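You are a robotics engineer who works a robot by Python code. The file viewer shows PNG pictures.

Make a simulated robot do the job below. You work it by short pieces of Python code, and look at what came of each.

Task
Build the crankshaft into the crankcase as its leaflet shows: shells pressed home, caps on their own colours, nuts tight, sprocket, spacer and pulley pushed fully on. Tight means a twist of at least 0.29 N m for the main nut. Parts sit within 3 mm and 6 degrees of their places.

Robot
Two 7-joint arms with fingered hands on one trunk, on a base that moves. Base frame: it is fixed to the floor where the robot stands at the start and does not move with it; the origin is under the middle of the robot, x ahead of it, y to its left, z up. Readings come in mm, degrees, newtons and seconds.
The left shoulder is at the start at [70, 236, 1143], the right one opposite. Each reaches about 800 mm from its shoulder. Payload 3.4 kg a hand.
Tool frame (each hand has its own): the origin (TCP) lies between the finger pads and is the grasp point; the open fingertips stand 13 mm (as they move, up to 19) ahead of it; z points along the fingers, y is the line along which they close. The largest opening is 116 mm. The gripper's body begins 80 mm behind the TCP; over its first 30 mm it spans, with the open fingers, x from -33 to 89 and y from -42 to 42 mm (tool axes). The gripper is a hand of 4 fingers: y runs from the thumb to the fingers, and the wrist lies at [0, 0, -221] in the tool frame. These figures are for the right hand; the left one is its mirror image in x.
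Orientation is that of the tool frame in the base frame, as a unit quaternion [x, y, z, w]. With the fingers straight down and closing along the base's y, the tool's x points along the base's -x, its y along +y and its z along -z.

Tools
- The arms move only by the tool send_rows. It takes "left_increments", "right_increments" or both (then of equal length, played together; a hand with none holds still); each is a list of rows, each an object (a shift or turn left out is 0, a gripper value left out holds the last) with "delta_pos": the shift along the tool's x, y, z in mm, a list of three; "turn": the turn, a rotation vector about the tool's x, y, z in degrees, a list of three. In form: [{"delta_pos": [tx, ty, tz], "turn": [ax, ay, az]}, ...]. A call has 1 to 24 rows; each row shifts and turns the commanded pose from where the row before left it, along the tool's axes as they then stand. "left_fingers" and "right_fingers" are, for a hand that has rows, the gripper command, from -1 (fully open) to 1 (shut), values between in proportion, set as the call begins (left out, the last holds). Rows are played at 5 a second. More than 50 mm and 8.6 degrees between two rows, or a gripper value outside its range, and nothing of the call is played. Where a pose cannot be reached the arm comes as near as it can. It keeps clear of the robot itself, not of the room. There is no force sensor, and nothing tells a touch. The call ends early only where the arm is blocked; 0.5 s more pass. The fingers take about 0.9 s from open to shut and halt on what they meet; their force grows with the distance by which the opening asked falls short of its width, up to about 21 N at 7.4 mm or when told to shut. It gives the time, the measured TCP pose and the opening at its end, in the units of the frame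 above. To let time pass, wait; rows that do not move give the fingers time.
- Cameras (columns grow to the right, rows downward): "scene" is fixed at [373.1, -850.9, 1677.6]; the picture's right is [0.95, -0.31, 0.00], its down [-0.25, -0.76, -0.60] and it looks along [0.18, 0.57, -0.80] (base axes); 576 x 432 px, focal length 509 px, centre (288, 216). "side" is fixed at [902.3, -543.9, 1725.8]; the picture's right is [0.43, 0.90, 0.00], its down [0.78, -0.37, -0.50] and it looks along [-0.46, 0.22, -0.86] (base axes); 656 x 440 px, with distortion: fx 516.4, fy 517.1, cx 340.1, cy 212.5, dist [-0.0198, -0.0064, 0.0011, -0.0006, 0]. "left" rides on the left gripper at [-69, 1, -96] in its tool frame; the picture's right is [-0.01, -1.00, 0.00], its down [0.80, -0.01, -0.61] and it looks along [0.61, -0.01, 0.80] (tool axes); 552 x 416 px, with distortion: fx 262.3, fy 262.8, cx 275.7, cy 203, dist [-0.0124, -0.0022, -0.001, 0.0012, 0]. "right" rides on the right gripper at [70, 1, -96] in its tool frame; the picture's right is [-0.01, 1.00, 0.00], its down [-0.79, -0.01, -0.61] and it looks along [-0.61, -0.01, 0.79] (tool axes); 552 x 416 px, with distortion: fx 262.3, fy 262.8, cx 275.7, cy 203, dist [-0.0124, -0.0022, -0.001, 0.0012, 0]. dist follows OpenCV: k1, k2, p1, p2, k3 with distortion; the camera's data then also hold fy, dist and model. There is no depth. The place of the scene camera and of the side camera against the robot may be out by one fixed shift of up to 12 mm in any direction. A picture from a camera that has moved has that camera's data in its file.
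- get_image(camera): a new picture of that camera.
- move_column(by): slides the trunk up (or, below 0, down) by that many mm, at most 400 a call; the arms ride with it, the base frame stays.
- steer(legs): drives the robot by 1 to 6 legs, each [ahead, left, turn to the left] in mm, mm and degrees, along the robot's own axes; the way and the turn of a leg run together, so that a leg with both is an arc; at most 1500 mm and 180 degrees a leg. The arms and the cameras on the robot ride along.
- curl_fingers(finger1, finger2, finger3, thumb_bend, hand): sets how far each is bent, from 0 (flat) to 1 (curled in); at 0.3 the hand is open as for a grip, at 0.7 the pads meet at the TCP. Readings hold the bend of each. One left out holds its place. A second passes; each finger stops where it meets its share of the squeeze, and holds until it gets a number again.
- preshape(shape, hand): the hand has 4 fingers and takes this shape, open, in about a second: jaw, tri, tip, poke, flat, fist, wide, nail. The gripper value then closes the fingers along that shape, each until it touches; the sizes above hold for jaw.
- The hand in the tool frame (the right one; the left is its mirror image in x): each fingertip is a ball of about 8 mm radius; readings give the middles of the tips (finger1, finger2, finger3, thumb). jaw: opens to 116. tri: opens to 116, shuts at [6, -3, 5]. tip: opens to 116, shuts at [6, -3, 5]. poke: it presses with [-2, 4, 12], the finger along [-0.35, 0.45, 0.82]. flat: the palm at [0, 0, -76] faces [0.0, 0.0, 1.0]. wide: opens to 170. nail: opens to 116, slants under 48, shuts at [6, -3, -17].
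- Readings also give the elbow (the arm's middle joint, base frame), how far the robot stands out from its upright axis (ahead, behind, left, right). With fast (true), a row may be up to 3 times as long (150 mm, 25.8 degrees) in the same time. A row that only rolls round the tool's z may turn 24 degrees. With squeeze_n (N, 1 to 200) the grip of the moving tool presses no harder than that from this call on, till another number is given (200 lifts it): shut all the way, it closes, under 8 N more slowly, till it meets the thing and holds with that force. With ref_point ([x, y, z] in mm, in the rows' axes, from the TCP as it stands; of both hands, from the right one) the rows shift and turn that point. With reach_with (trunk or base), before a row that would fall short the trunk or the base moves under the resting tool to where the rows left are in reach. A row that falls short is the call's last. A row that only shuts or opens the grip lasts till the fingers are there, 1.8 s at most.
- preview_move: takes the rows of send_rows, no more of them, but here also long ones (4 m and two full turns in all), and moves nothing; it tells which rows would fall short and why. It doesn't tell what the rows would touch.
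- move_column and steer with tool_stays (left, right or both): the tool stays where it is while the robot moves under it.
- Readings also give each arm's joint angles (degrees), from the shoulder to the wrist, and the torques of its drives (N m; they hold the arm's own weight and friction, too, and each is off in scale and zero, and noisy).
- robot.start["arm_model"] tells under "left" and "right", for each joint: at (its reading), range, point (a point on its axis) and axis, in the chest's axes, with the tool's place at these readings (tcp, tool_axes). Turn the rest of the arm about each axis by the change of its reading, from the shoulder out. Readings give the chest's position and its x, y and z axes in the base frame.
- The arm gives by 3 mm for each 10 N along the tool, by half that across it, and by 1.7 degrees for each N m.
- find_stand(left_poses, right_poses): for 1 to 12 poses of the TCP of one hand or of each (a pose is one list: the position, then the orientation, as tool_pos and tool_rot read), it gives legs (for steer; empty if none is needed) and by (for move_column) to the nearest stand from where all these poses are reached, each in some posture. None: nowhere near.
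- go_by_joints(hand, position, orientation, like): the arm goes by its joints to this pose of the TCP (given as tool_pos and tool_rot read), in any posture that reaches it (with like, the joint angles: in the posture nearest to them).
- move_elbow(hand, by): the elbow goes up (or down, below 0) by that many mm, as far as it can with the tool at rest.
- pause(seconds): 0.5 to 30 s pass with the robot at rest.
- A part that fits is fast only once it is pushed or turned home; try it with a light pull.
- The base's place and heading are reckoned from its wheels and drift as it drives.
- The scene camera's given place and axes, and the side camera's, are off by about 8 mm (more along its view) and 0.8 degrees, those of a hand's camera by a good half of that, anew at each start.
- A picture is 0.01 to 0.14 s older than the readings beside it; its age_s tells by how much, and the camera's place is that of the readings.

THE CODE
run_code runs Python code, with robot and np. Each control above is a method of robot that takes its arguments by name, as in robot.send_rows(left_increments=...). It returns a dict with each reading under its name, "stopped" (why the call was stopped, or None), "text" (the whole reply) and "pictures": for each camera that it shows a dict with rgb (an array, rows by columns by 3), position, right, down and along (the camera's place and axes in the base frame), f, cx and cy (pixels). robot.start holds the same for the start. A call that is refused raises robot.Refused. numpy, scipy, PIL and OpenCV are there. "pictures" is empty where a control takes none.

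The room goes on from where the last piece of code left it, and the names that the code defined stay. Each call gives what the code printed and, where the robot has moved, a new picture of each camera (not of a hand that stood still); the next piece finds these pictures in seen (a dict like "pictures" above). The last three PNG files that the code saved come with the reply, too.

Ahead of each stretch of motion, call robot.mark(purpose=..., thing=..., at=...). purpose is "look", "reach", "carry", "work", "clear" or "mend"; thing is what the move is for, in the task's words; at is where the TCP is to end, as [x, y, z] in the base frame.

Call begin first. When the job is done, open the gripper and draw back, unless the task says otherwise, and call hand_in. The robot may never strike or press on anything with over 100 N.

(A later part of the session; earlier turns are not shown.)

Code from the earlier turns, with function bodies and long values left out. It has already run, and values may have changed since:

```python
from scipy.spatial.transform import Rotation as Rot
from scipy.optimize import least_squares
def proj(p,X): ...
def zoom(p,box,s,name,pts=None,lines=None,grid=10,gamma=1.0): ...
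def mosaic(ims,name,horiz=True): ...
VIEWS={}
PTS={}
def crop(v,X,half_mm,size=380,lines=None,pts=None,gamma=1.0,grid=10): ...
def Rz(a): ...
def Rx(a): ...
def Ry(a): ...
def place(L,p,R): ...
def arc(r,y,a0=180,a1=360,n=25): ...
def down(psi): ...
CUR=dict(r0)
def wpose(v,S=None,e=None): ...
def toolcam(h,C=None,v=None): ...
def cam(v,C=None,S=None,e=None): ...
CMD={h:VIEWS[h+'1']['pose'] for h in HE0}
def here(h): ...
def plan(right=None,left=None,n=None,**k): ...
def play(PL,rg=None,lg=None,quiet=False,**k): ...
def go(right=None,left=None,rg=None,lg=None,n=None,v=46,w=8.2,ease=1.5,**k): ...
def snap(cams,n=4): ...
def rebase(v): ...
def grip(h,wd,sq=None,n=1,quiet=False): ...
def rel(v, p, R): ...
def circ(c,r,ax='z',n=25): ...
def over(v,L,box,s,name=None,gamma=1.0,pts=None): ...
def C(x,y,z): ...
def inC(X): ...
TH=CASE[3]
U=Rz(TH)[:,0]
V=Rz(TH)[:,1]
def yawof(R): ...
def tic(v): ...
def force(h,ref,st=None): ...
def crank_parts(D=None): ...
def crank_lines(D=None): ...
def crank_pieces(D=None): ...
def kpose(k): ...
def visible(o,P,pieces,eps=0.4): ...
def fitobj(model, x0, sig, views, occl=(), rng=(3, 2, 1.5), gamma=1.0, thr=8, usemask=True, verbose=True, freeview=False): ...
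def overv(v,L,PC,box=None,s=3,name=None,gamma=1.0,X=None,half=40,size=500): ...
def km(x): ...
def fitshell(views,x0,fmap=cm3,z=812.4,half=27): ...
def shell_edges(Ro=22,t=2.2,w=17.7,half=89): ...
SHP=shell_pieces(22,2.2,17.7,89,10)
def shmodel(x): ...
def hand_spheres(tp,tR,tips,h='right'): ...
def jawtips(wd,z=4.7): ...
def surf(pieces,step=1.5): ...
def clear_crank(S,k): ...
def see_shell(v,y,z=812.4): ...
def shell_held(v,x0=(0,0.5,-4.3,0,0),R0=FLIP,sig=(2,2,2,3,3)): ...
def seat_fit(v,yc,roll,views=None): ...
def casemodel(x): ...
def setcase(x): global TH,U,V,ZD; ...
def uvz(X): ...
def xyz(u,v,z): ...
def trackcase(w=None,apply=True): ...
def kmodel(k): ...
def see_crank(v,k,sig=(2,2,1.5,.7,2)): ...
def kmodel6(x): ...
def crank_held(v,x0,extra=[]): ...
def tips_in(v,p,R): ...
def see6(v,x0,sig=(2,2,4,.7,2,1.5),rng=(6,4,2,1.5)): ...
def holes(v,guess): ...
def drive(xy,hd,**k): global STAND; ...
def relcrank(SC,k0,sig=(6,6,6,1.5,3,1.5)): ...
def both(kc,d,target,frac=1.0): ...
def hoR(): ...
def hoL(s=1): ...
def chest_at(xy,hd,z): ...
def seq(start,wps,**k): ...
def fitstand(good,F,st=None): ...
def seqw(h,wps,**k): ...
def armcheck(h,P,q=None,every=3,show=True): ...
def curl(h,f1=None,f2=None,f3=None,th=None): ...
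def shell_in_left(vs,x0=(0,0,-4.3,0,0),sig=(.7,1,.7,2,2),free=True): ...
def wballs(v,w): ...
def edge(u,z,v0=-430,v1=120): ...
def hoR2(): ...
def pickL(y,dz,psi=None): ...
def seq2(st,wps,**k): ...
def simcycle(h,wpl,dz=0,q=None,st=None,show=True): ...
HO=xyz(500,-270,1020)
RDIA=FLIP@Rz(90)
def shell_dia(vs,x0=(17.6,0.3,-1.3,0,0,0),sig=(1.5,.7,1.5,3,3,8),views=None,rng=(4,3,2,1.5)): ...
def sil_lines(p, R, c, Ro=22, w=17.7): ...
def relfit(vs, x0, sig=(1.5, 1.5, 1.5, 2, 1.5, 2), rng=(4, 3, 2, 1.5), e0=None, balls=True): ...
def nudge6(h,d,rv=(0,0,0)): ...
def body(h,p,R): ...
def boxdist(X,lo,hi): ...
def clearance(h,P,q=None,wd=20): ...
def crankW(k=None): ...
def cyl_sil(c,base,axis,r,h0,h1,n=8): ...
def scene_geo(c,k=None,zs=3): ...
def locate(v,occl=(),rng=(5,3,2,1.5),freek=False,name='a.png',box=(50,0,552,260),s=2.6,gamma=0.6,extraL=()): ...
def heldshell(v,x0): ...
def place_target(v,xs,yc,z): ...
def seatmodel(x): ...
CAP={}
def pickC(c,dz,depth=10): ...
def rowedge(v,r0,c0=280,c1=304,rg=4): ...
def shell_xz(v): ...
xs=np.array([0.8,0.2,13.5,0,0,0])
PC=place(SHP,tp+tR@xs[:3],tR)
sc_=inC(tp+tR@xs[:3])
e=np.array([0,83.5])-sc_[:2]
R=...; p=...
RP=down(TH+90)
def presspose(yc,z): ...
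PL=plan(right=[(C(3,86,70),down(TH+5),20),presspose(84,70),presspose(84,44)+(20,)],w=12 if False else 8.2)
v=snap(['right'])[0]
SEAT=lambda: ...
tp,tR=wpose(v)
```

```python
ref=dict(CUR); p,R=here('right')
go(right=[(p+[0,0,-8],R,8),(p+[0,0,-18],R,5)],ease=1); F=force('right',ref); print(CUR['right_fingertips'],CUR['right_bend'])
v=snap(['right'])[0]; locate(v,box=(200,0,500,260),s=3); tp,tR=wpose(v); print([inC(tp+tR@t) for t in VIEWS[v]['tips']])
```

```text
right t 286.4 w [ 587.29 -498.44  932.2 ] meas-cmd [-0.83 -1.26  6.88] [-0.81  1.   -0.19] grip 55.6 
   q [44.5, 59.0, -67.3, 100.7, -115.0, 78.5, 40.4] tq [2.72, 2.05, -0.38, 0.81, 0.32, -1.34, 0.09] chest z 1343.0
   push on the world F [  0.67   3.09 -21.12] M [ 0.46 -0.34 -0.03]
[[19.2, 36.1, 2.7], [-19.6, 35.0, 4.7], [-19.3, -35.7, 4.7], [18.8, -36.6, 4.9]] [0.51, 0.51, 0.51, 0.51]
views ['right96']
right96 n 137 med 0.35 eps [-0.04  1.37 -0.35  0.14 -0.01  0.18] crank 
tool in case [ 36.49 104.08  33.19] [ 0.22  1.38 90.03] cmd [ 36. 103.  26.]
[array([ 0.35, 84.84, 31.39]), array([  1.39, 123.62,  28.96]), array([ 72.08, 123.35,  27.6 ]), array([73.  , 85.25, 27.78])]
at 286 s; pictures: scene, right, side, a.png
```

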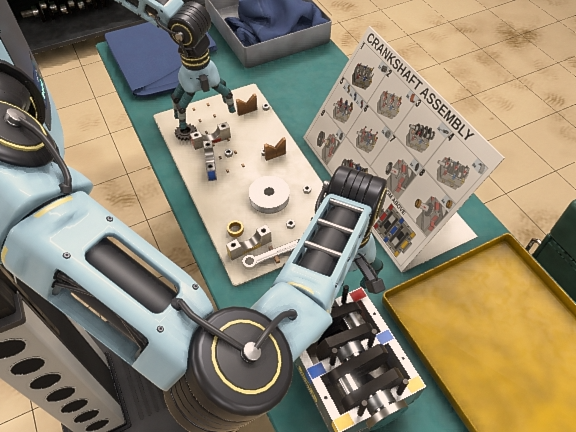

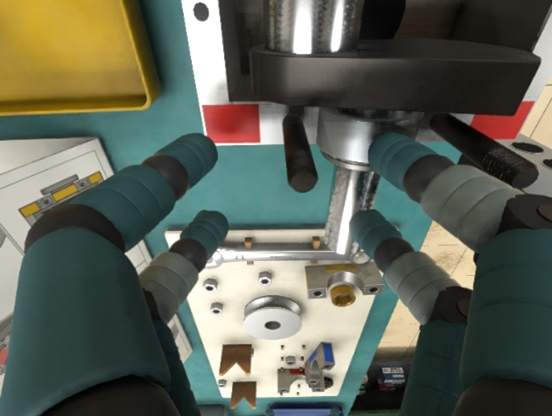

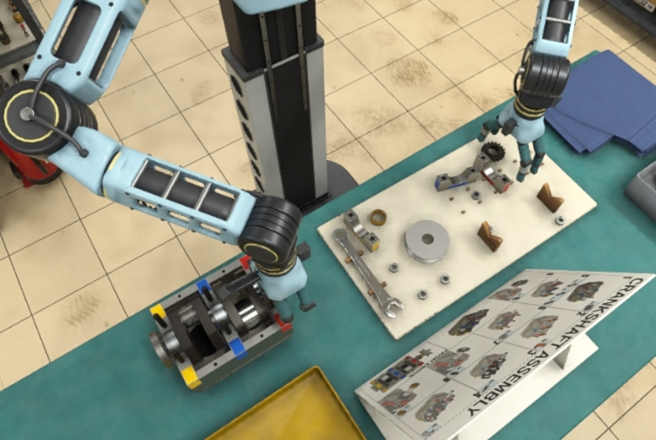

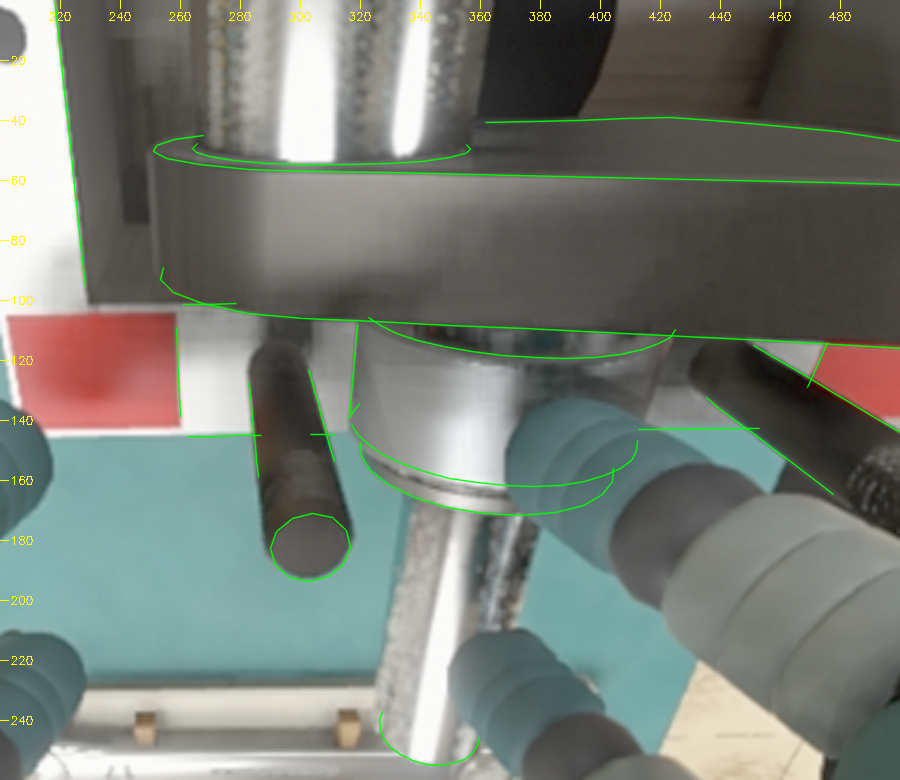

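```python
def pp(yc,z): return C(36.6,yc+18.7,z),RP
go(right=[pp(84,53)+(15,),pp(0.8,53)+(35,),pp(0.8,47)+(15,)],ease=1)
v=snap(['right'])[0]; locate(v,box=(200,0,500,260),s=3); tp,tR=wpose(v); print([inC(tp+tR@t) for t in VIEWS[v]['tips']])
```

```text
right t 288.0 w [ 598.44 -581.39  947.9 ] meas-cmd [-1.63 -1.57  1.58] [ 0.15  0.17 -0.19] grip 55.5 
   q [42.8, 70.2, -64.0, 99.0, -107.9, 73.9, 28.5] tq [8.14, 7.03, 5.52, 1.48, -0.08, -0.06, -0.02] chest z 1339.9
views ['right97']
right97 n 250 med 0.31 eps [ 0.57  1.77 -0.2  -0.01  0.    0.13] crank 
tool in case [36.24 20.37 48.82] [ 0.21  0.15 89.94] cmd [36.6 19.5 47. ]
[array([ 0.21,  1.31, 43.84]), array([ 1.25, 40.01, 44.28]), array([71.95, 39.64, 44.  ]), array([72.81,  1.54, 43.76])]
at 288 s; pictures: scene, right, side, a.png
```

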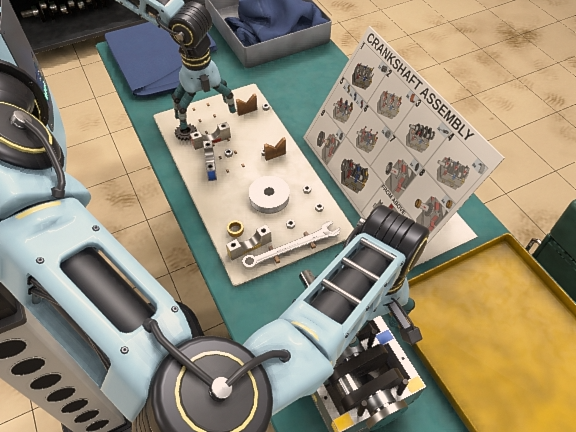

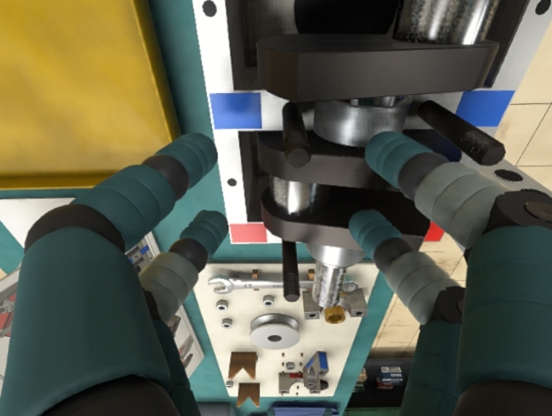

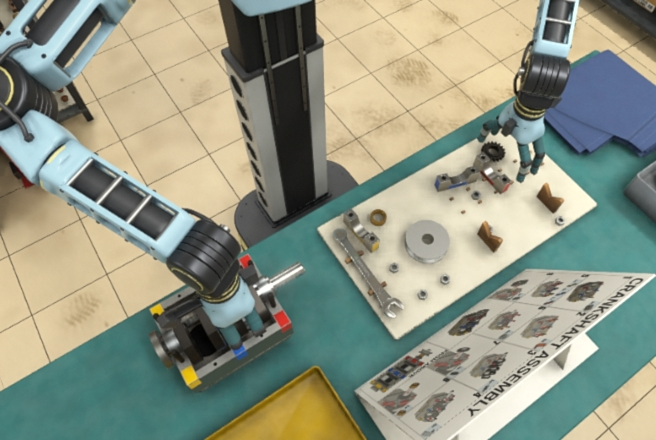

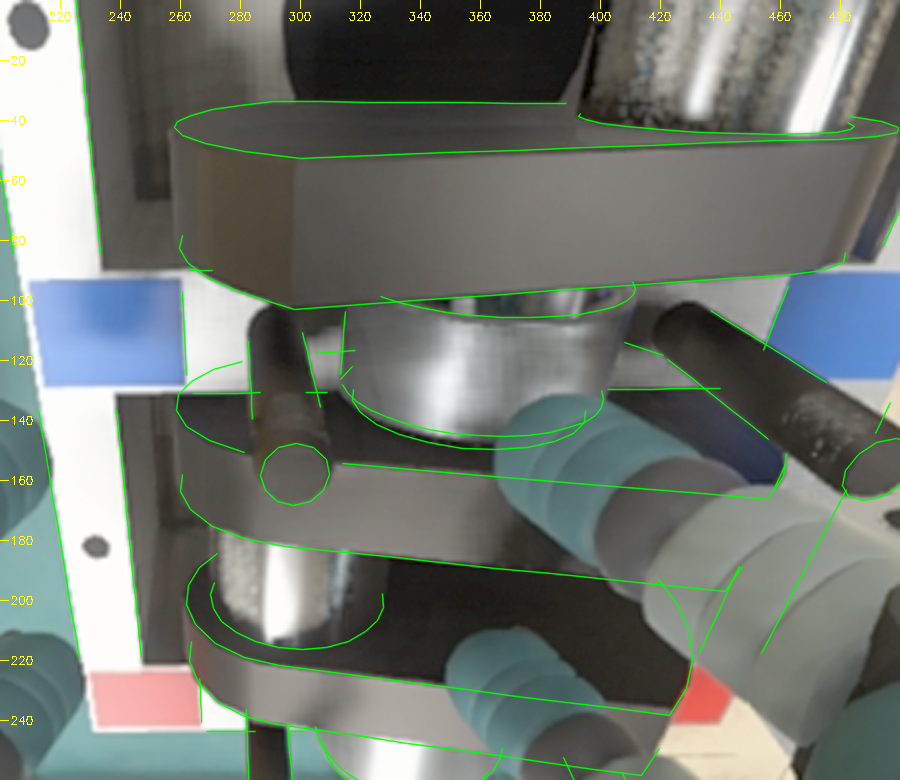

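```python
ref=dict(CUR); p,R=here('right'); p=p-V*0.4
go(right=[(p+[0,0,-12],R,10),(p+[0,0,-22.5],R,5)],ease=1); F=force('right',ref); print(CUR['right_fingertips'])
v=snap(['right'])[0]; locate(v,box=(200,0,500,260),s=2.5,name='b.png'); tp,tR=wpose(v); print([inC(tp+tR@t) for t in VIEWS[v]['tips']])
if F[2]<-14:
    go(right=[pp(0.4,53)+(15,),pp(-84.2,53)+(35,),pp(-84.2,47)+(15,)],ease=1)
    v=snap(['right'])[0]; locate(v,box=(200,0,500,260),s=2.5); tp,tR=wpose(v); print([inC(tp+tR@t) for t in VIEWS[v]['tips']])
```

```text
right t 289.3 w [ 599.64 -581.    933.  ] meas-cmd [-0.49 -0.78  9.18] [-0.89  1.07 -0.11] grip 55.7 
   q [42.4, 67.3, -64.8, 95.3, -109.3, 73.8, 27.6] tq [2.1, 2.2, -0.46, 1.03, 0.54, -1.3, 0.08] chest z 1341.9
   push on the world F [  2.17   4.81 -22.67] M [ 0.06 -0.08 -0.1 ]
[[19.2, 35.9, 3.2], [-19.6, 35.0, 4.7], [-19.3, -35.7, 4.7], [18.8, -36.6, 4.9]]
views ['right98']
right98 n 243 med 0.34 eps [ 0.13  1.19  0.13  0.02 -0.01  0.13] crank 
tool in case [37.29 19.76 33.31] [ 0.11  1.59 89.98] cmd [36.6 19.1 24.5]
[array([ 1.33,  0.53, 31.13]), array([ 2.2 , 39.31, 29.08]), array([72.89, 38.99, 27.6 ]), array([73.78,  0.89, 27.91])]
right t 291.1 w [ 611.18 -664.66  946.3 ] meas-cmd [-0.46 -0.61 -0.02] [-0.01  0.16 -0.27] grip 55.2 
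   q [41.2, 74.5, -62.0, 88.1, -101.6, 70.4, 13.3] tq [8.09, 8.4, 5.38, 1.24, -0.07, -0.06, 0.06] chest z 1340.5
views ['right99']
right99 n 323 med 0.48 eps [ 0.12  0.41 -0.7   0.04  0.05  0.03] crank 
tool in case [ 37.35 -64.94  46.11] [ 0.2   0.22 89.78] cmd [ 36.6 -65.5  47. ]
[array([  1.05, -83.8 ,  41.17]), array([  2.4 , -45.21,  41.58]), array([ 73.1 , -45.77,  41.25]), array([ 73.85, -83.88,  41.04])]
at 291 s; pictures: scene, right, side, b.png, a.png
```

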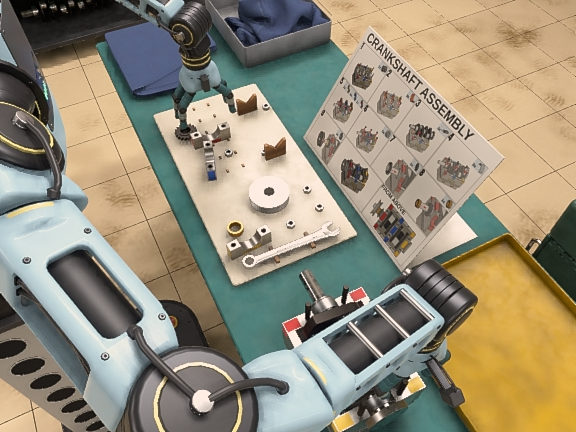

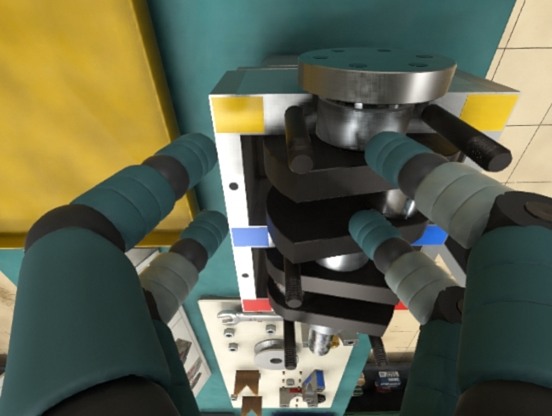

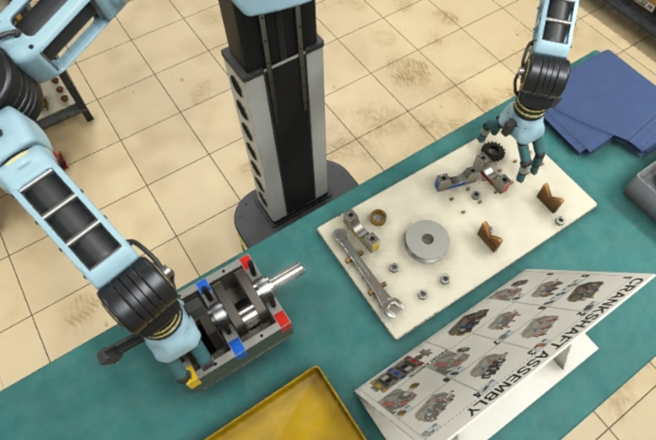

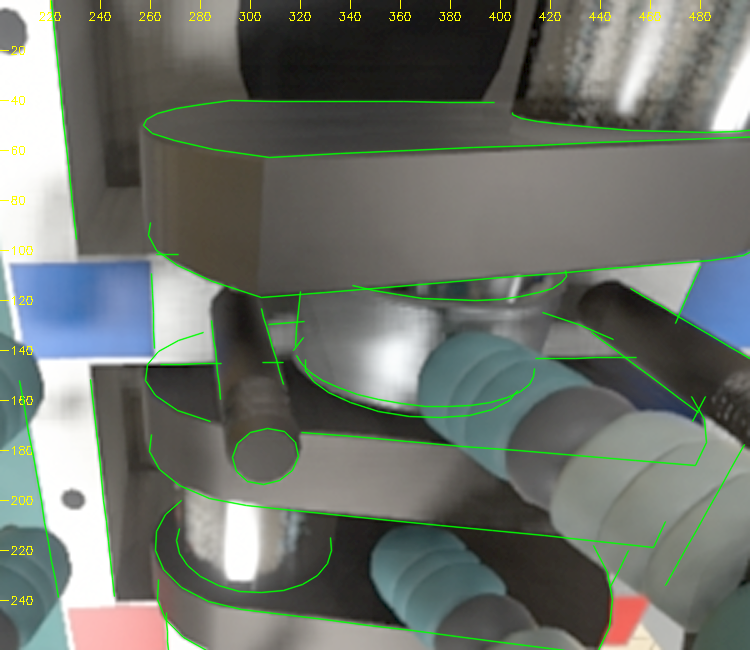

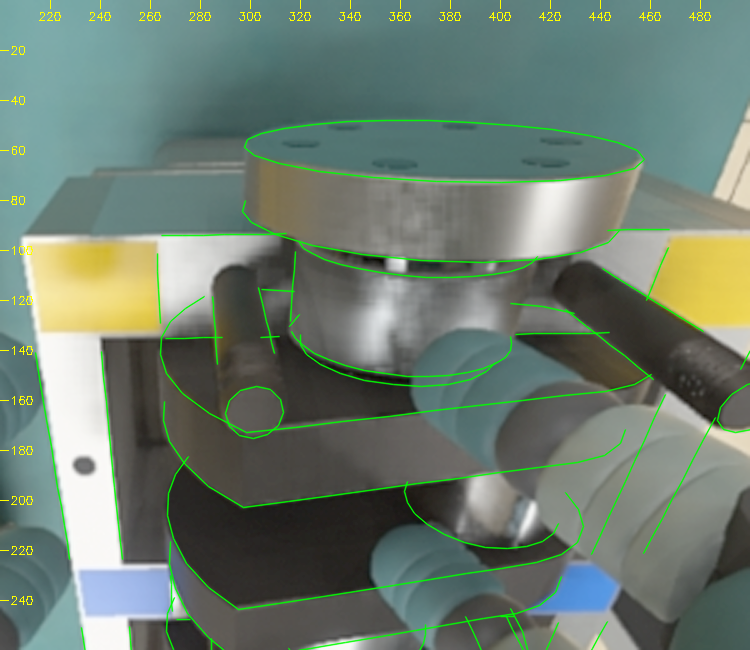

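```python
ref=dict(CUR); p,R=here('right'); p=p-U*0.8
go(right=[(p+[0,0,-9],R,10),(p+[0,0,-20.3],R,5)],ease=1); F=force('right',ref); print(CUR['right_fingertips'])
v=snap(['right'])[0]; locate(v,name=None); tp,tR=wpose(v); print([inC(tp+tR@t) for t in VIEWS[v]['tips']])
def capgeo(D):
    # origin in the middle of the split face, x along the cap, body toward -z (as it lies on the tray)
    l,w,h,r,a,rh=D; N=lambda p,q,n:np.linspace(np.array(p,float),np.array(q,float),n); L=[]
    for s in(-1,1):
        L+=[arc(r,s*w,182,358,17),N([-l,s*w,-h],[l,s*w,-h],17),N([s*l,-w,0],[s*l,w,0],6),N([s*l,-w,-h],[s*l,w,-h],6),N([s*r,-w,0],[s*r,w,0],6),circ([s*a,0,0],rh,n=17),circ([s*a,0,-h],rh,n=17)]
        for t in(-1,1): L+=[N([s*r,t*w,0],[s*l,t*w,0],6),N([s*l,t*w,0],[s*l,t*w,-h],9)]
    A=np.radians(np.linspace(180,360,9)); P=[np.array([[s*x,y,z] for x in(r,l) for y in(-w,w) for z in(0,-h)]) for s in(-1,1)]
    for a0,a1 in zip(A[:-1],A[1:]): P.append(np.array([[r*np.cos(b),y,z] for b in(a0,a1) for y in(-w,w) for z in(r*np.sin(b),-h)]))
    return L,P
CAPD=np.array([44,10,35.5,22.3,34,5.4])
def capm(x):
    L,P=capgeo(x[4:] if len(x)>4 else CAPD); return place(L,x[:3],Rz(x[3])),place(P,x[:3],Rz(x[3]))
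x=fitobj(capm,np.r_[CAP['red'],CAPD],[2,2,1,2,1,1,1,1,.2,1],['left92','left59'],rng=(4,3,2,1.5),occl=capm(CAP['blue'])[1],freeview=True)
L,PC=capm(x); mosaic([overv(w,L,PC,X=x[:3]-[0,0,15],half=60,size=640) for w in['left92','left59']],'a.png');
```

```text
right t 292.8 w [ 610.08 -664.14  933.3 ] meas-cmd [-0.76  0.    7.28] [-0.64  1.01 -0.27] grip 55.6 
   q [40.9, 72.1, -62.6, 85.1, -102.9, 70.3, 12.7] tq [2.86, 4.68, 0.6, 0.47, 0.07, -0.53, 0.06] chest z 1340.3
   push on the world F [  2.8    0.6  -18.11] M [ 0.11  0.29 -0.01]
[[19.1, 35.7, 4.1], [-19.6, 35.0, 4.7], [-19.3, -35.7, 4.7], [18.8, -36.6, 4.9]]
views ['right100']
right100 n 274 med 0.47 eps [ 0.99  0.64 -0.9  -0.05  0.02 -0.02] crank 
tool in case [ 37.4  -65.24  33.35] [ 0.24  1.39 89.72] cmd [ 35.8 -65.5  26.7]
[array([  1.54, -84.21,  30.15]), array([  2.4 , -45.52,  29.14]), array([ 73.09, -46.16,  27.75]), array([ 73.81, -84.27,  27.92])]
fit [476.49  26.33 825.2    7.44  45.96   9.99  35.51  22.46  33.95   5.2 ] ['left92 131 0.17', 'left59 138 0.18']
at 293 s; pictures: scene, right, side, a.png
```

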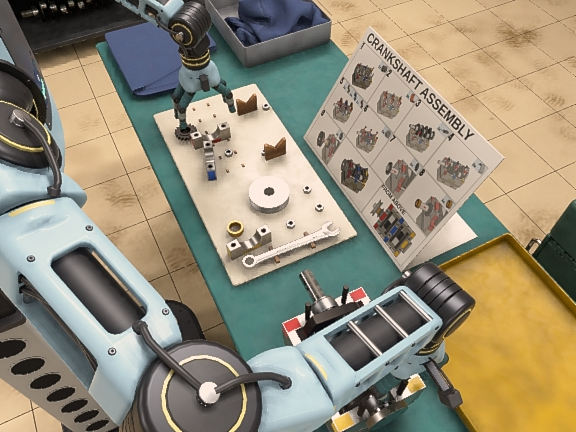

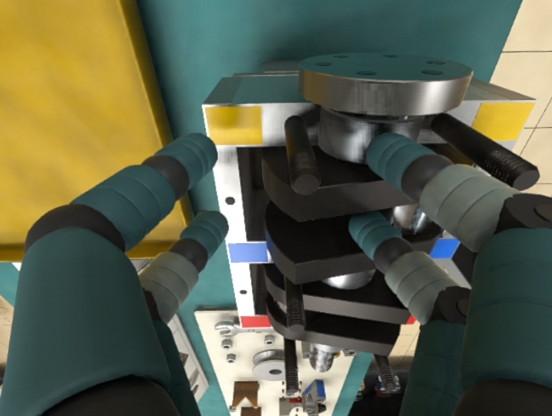

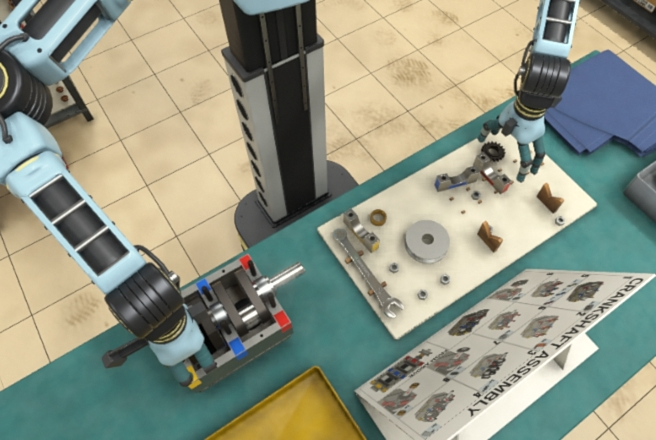

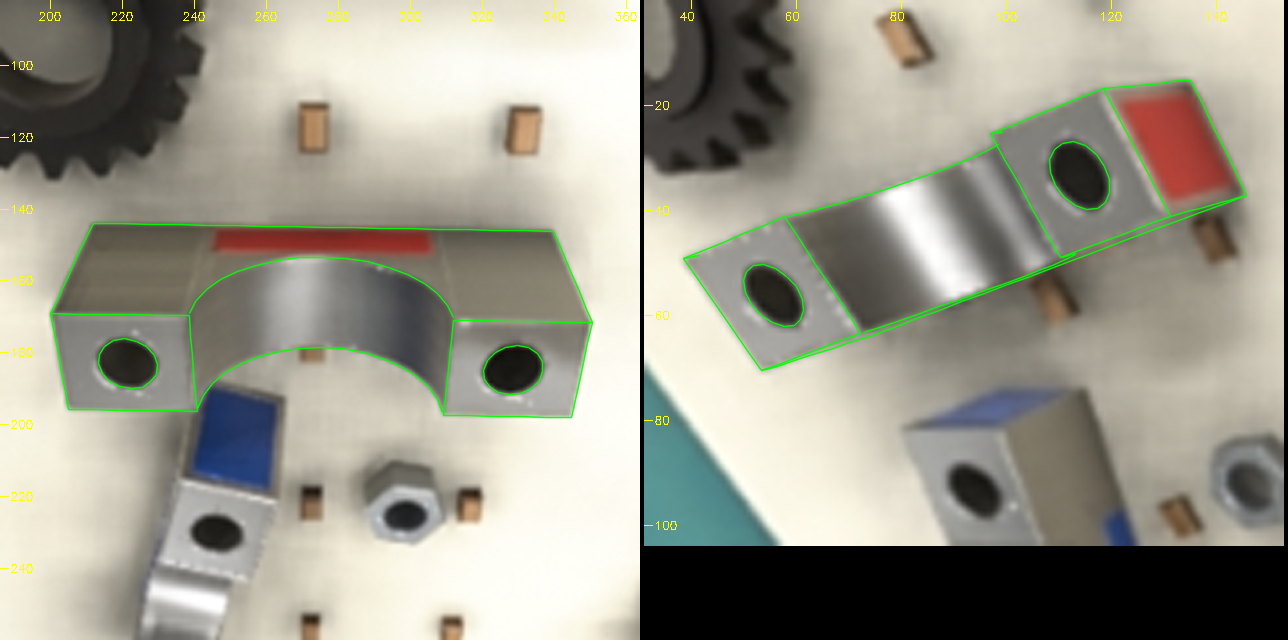

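```python
CAPD[:]=[46,10,35.5,22.46,34,5.2]; CAP['red']=x[:4].copy()
p,R=here('right'); go(right=[(p+[0,0,-2],R,5)],ease=0.01,quiet=True); force('right',ref)
pf,Rf=pickC(CAP['red'],0); pL,RL=rel('left92',pf,Rf)
robot.mark(purpose='reach',thing='red cap',at=pf.tolist())
RW2=Rot.from_matrix([hoR2(),RP]).mean(weights=[.1,.9]).as_matrix()
PL=plan(right=[pp(-84.2,55)+(15,),pp(-70,95),(C(30,70,125),RW2),(HO-V*50,hoR2())]); clearance('right',PL['right'])
a=plan(left=[(pL+[0,0,20],RL,25),(pL,RL,12)],ease=1)['left']; n=len(PL['right']); PL['left']=[CMD['left']]*(n-len(a))+a
```

```text
push on the world F [  4.35   0.89 -23.38] M [ 0.47  0.75 -0.  ]
right 18 case clearance 16 lowest 926 end q [ 18  38 -46  82 -38  61 -20] margin J6 35
at 294 s; pictures: scene, side
```

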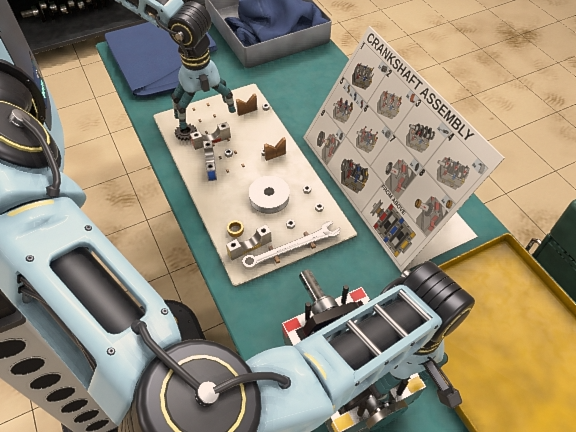

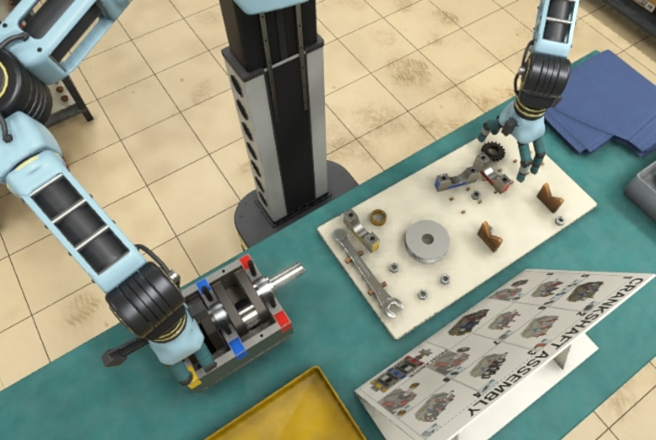

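```python
play(PL)
vs=snap(['left','side']); vl=vs[0]
def see_cap(v,c,occl=()):
    x=fitobj(capm,c,[2,2,.4,2],[v],rng=(5,3,2,1.5),occl=occl); tp,tR=wpose(v); d=tR.T@(x[:3]-tp); print('cap in tool',d,'dyaw',round((x[3]+90-yawof(tR)+180)%360-180,1)); return x,d
x,d=see_cap(vl,CAP['red']); L,PC=capm(x); overv(vl,L,PC,box=(130,100,430,300),s=3,name='a.png')
trackcase(vs[1],apply=False)
```

```text
right t 297.9 w [ 537.77 -256.39 1020.7 ] meas-cmd [ 0.4 -3.5  0.7] [ 0.22  0.13 -0.28] grip 55.4 
   q [18.7, 39.8, -47.8, 83.5, -36.0, 60.0, -21.3] tq [7.91, 3.27, 4.32, 4.25, 0.82, 0.27, -0.01] chest z 1341.1
left t 297.9 w [473.59  44.45 823.  ] meas-cmd [1.87 1.65 4.62] [-0.16  0.16 -0.27] grip 104.7 
   q [44.7, 52.9, -86.4, 93.2, -122.1, 60.0, 47.2] tq [5.48, 4.23, 4.2, 3.13, -0.14, -0.07, 0.02] chest z 1341.1
views ['left101', 'side101']
fit [476.12  25.78 825.02   7.19] ['left101 122 0.23']
cap in tool [18.49  0.25 -2.07] dyaw 0.2
case moved [-0.31  0.04  0.   -0.02]
at 298 s; pictures: scene, right, left, side, a.png
```

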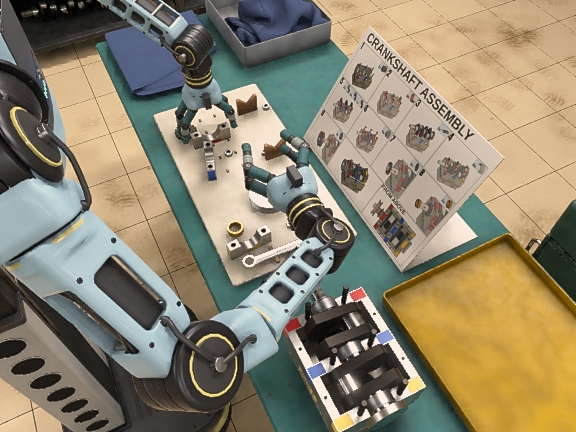

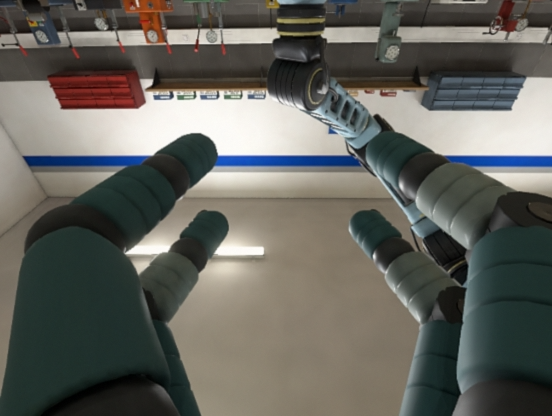

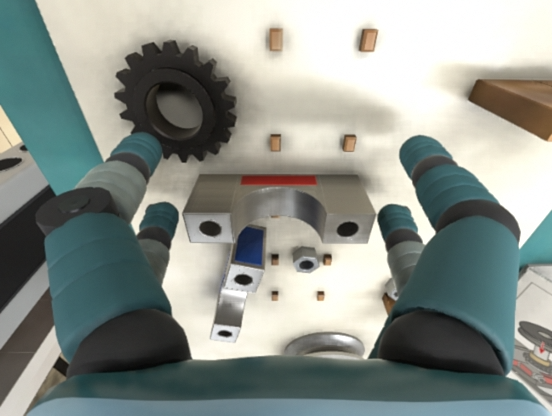

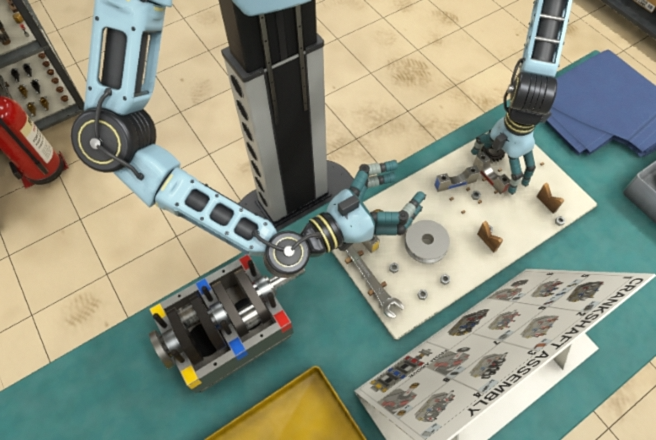

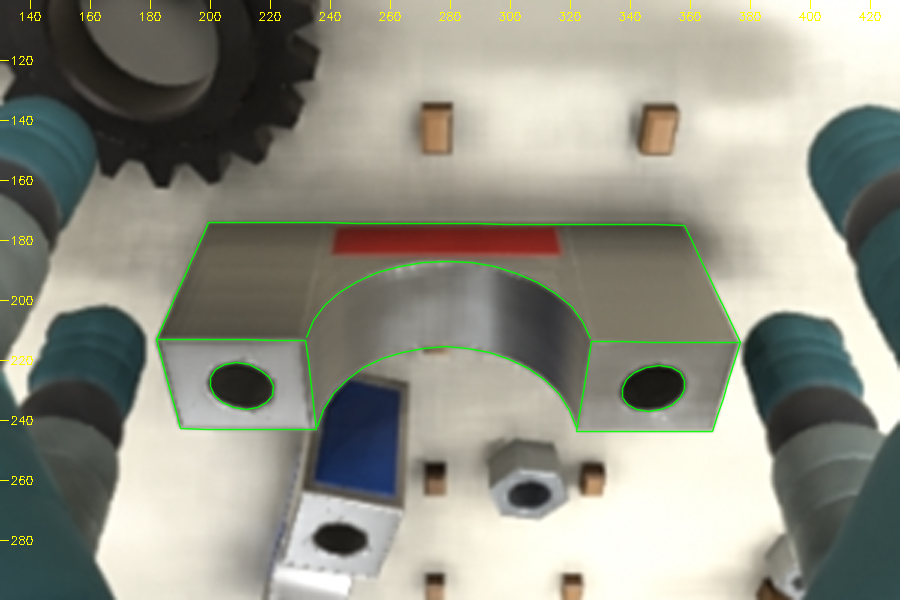

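```python
sp0=PTS['sprock']; print(sp0)
mosaic([crop(w,sp0,38,500,gamma=0.5) for w in ['left92','left101','left85']],'a.png');
```

```text
[423.73  68.59 801.65]
at 298 s; pictures: a.png
```

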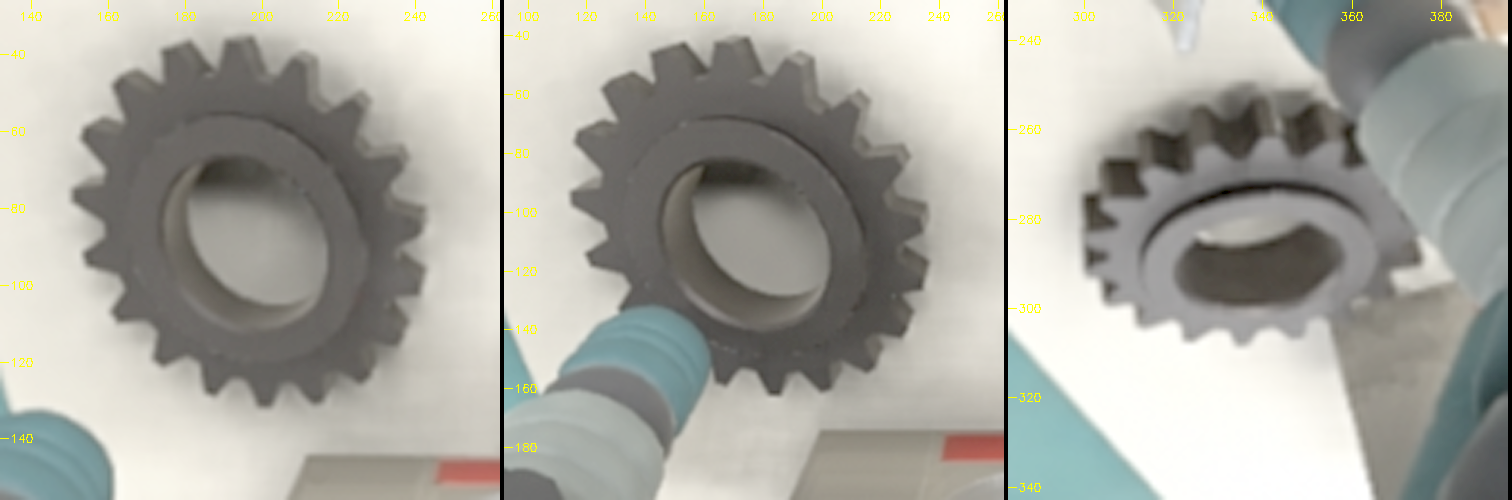

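```python
go(left=[nudge6('left',[-0.4,0.2,3.2])+(8,)],ease=0.01,quiet=True)
ref=dict(CUR)
grip('left',82,sq=16,n=3)
vl=snap(['left'])[0]; x,d=see_cap(vl,x); L,PC=capm(x); overv(vl,L,PC,box=(130,100,430,300),s=3,name='a.png');
```

```text
left t 300.8 w [472.99  44.56 818.  ] meas-cmd [1.51 1.37 2.82] [-0.    0.17 -0.27] grip 81.5 
   q [44.3, 52.6, -86.6, 92.7, -122.5, 59.5, 47.3] tq [6.16, 4.92, 4.7, 3.85, -0.04, -0.06, 0.01] chest z 1341.1
   tips [[-18.7, 49.6, 4.5], [19.1, 51.2, 3.4], [19.0, -51.9, 3.9], [-18.9, -49.1, 5.2]]
views ['left102']
fit [474.75  26.43 824.01   7.25] ['left102 103 0.23']
cap in tool [18.66  0.57 -6.42] dyaw 0.2
at 301 s; pictures: scene, right, left, side, a.png
```

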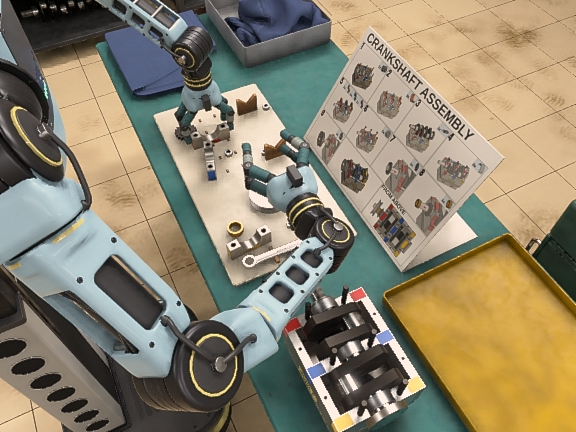

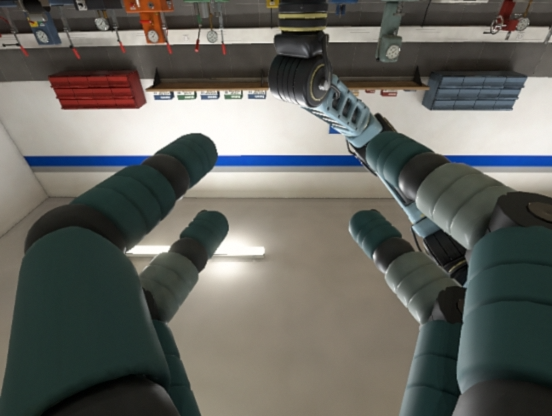

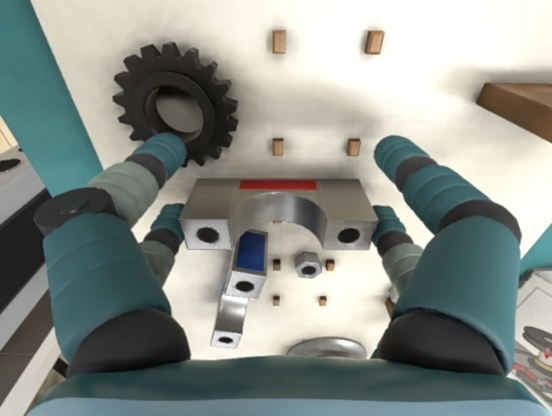

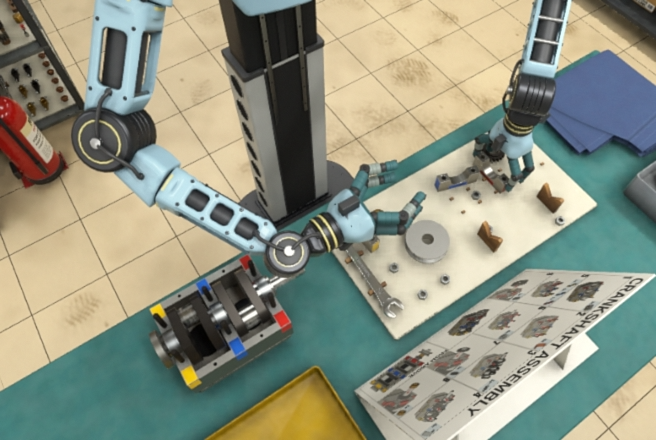

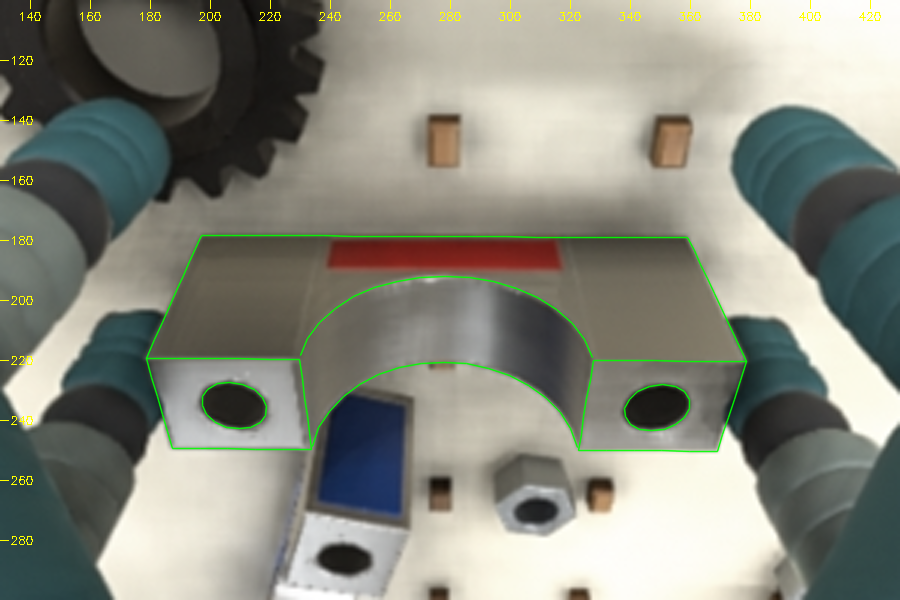

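```python
HLC=HO-U*18.7+V*24
robot.mark(purpose='carry',thing='red cap',at=HLC.tolist())
p,R=here('left')
def pitchU(a): return Rot.from_rotvec(U*a,degrees=True).as_matrix()
print((pitchU(-90)@down(TH+180)-hoL(1)).round(2).tolist())
WL=[(p+[0,0,12],R,12),(p+[0,0,55],R,30),(p+[0,0,110]-V*70,pitchU(-8)@down(TH+160)),(p*0.3+HLC*0.7+[0,0,10],pitchU(-45)@down(TH+180)),(HLC,hoL(1))]
PL=plan(left=WL); Q=armcheck('left',PL['left']); print([round(float((R_.T@[0,0,-1])[0]),2) for _,R_ in PL['left']])
```

```text
[[0.0, -0.0, 0.0], [0.0, -0.0, 0.0], [0.0, 0.0, -0.0]]
0 [  44   52  -87   93 -123   60   48] elbow [ 282  154 1206] wrist [ 472  -18 1040] tcp [473 -18 819]
3 [  48   58  -84  103 -120   67   55] elbow [ 276  170 1228] wrist [ 473  -22 1096] tcp [473 -23 874]
6 [  47   57  -80  105 -117   70   78] elbow [ 278  168 1225] wrist [ 477  -35 1114] tcp [473 -47 893]
9 [  46   56  -76  108 -116   71  103] elbow [ 279  166 1222] wrist [ 477  -47 1131] tcp [473 -70 911]
12 [  44   56  -72  110 -111   69  122] elbow [ 275  167 1220] wrist [ 477  -50 1147] tcp [ 474 -101  931]
15 [ 38  57 -65 108 -93  56 119] elbow [ 262  170 1214] wrist [ 482  -27 1139] tcp [ 477 -151  956]
18 [ 28  55 -57 103 -69  48 102] elbow [ 244  164 1192] wrist [ 478  -10 1104] tcp [ 479 -195  982]
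21 [ 17  45 -47  92 -47  55  78] elbow [ 229  131 1146] wrist [ 479  -13 1046] tcp [ 481 -231 1009]
23 [ 15  39 -44  87 -41  60  71] elbow [ 227  108 1127] wrist [ 480  -25 1020] tcp [ 481 -246 1020]
[0.0, 0.0, 0.0, -0.01, -0.02, -0.03, -0.04, -0.05, -0.05, -0.05, -0.05, -0.05, -0.05, -0.06, -0.05, -0.04, -0.02, -0.0, -0.0, -0.0, 0.0, -0.0, -0.0, 0.0]
at 301 s; pictures: none, as the robot has not moved
```

```python
ref=dict(CUR); play(PL); print(CUR['left_fingertips'])
vs=snap(['left','right'])
def cap_left(v,x0=(18.7,0.5,-6.4,0,0,0),sig=(2,2,2,2,2,8)):
    def pz(x):
        tp,tR=wpose(v); return tp+tR@x[:3],tR@RDIA@Rz(x[3])@Ry(x[4])@Rx(x[5])
    L0,P0=capgeo(CAPD)
    x=fitobj(lambda x:(place(L0,*pz(x)),place(P0,*pz(x))),x0,sig,[v],rng=(6,4,2,1.5)); return (x,)+pz(x)
def cap_right(v,x0,sig=(2,2,2,2,2,2),rng=(5,3,2,1.5),occl=()):
    def pz(x):
        tp,tR=wpose(v); return tp+tR@x[:3],tR@Rx(x[3])@Ry(x[4])@Rz(x[5])
    L0,P0=capgeo(CAPD); m=lambda x:(place(L0,*pz(x)),place(P0,*pz(x)))
    x=fitobj(m,x0,sig,[v],rng=rng,gamma=0.7,occl=occl); return x,m(x)
def torel(v,p,R):
    tp,tR=wpose(v); Rr=tR.T@R
    if Rr[0,0]<0: Rr=Rr@Rz(180)
    return np.r_[tR.T@(p-tp),Rot.from_matrix(Rr).as_euler('XYZ',degrees=True)]
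x,cp,cR=cap_left(vs[0]); x0=torel(vs[1],cp,cR); print('by readings',x0)
L0,P0=capgeo(CAPD); xr,(L,PC)=cap_right(vs[1],x0)
mosaic([overv(vs[0],place(L0,cp,cR),place(P0,cp,cR),box=(150,110,410,290),s=3,gamma=.7),overv(vs[1],L,PC,box=(200,20,380,260),s=3,gamma=.7)],'a.png');
```

```text
left t 306.3 w [ 510.34 -179.44 1021.  ] meas-cmd [1.49 2.7  1.  ] [-0.03  0.4  -0.02] grip 81.8 
   q [15.2, 39.5, -44.9, 87.3, -39.9, 59.6, 71.2] tq [5.09, 2.35, 4.42, 7.88, 1.54, 0.29, 0.01] chest z 1341.3
[[-18.7, 49.6, 4.5], [19.6, 49.8, 4.8], [19.0, -51.9, 3.9], [-18.9, -49.1, 5.2]]
views ['left103', 'right103']
fit [18.61 -0.74 -5.06  0.22  0.19 -1.41] ['left103 104 0.21']
by readings [-0.68 -0.12 83.59  1.28 -0.17  0.45]
fit [-0.71 -1.44 85.11  1.79  0.28  0.53] ['right103 109 0.24']
at 306 s; pictures: scene, right, left, side, a.png
```

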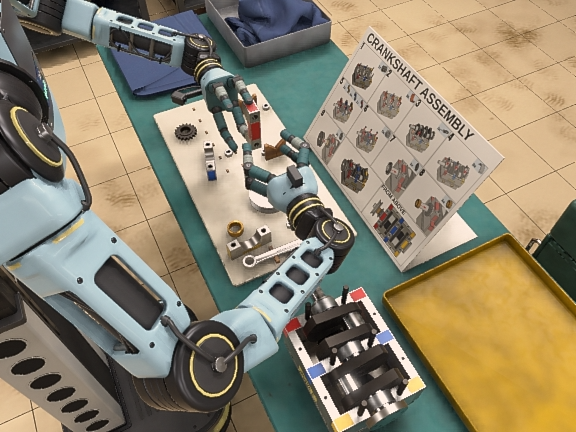

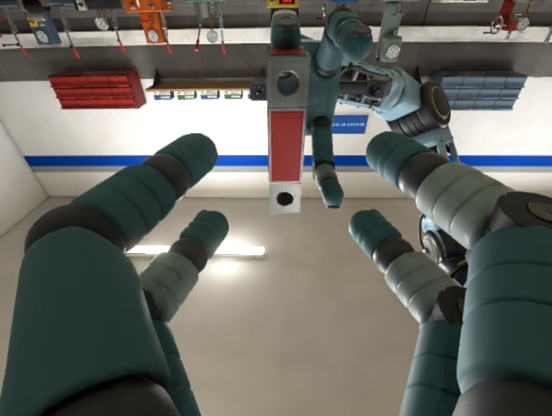

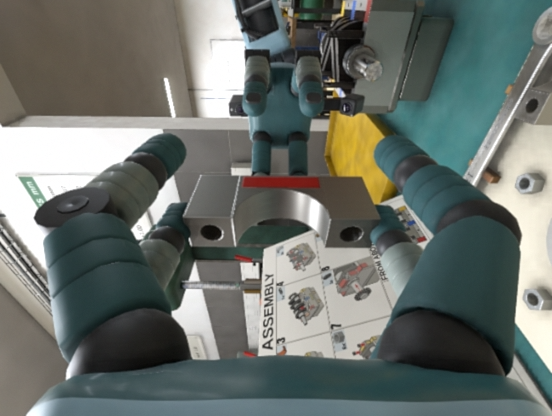

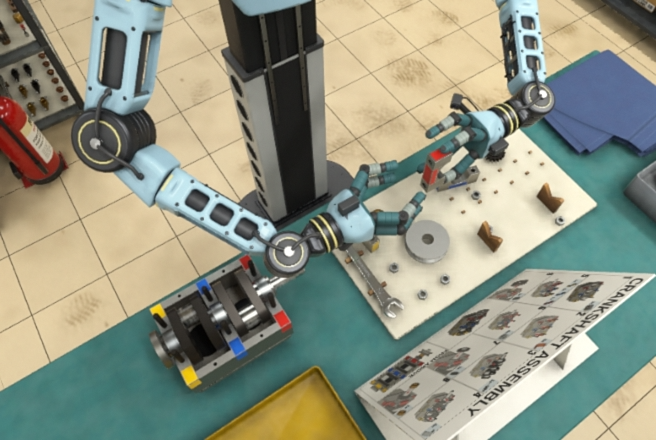

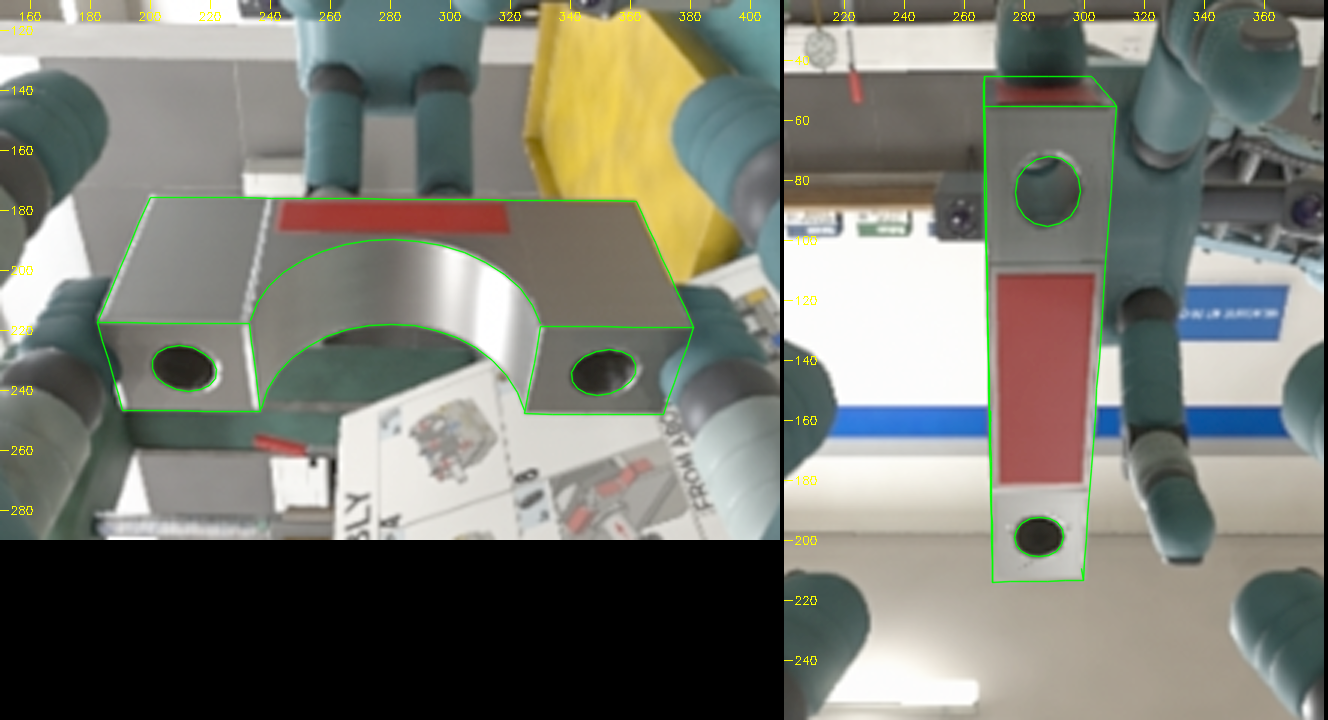

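```python
def take_target(xr,zt=32.8):
    p,R=here('right'); Rn=Rx(xr[3])@Ry(xr[4])@Rz(xr[5]); return p+R@(xr[:3]-Rn@[0,0,zt]),R@Rn
p,R=take_target(xr)
robot.mark(purpose='reach',thing='red cap',at=p.tolist())
go(right=[(p-V*20,R,20),(p,R,12)],ease=1,rg=34)
v=snap(['right'])[0]; xr,(L,PC)=cap_right(v,[0,0,32.8,0,0,0]); overv(v,L,PC,box=(190,20,390,300),s=3,gamma=.7,name='a.png');
```

```text
right t 308.8 w [ 531.73 -203.91 1020.9 ] meas-cmd [ 1.07 -2.9   0.03] [-0.22  0.11 -0.27] grip 32.8 
   q [19.9, 34.9, -50.9, 85.6, -39.5, 51.3, -18.7] tq [7.95, 2.81, 3.92, 4.92, 0.69, 0.35, -0.03] chest z 1341.3
views ['right104']
fit [-1.59  0.7  32.91  0.18 -0.16  0.  ] ['right104 74 0.40']
at 309 s; pictures: scene, right, side, a.png
```

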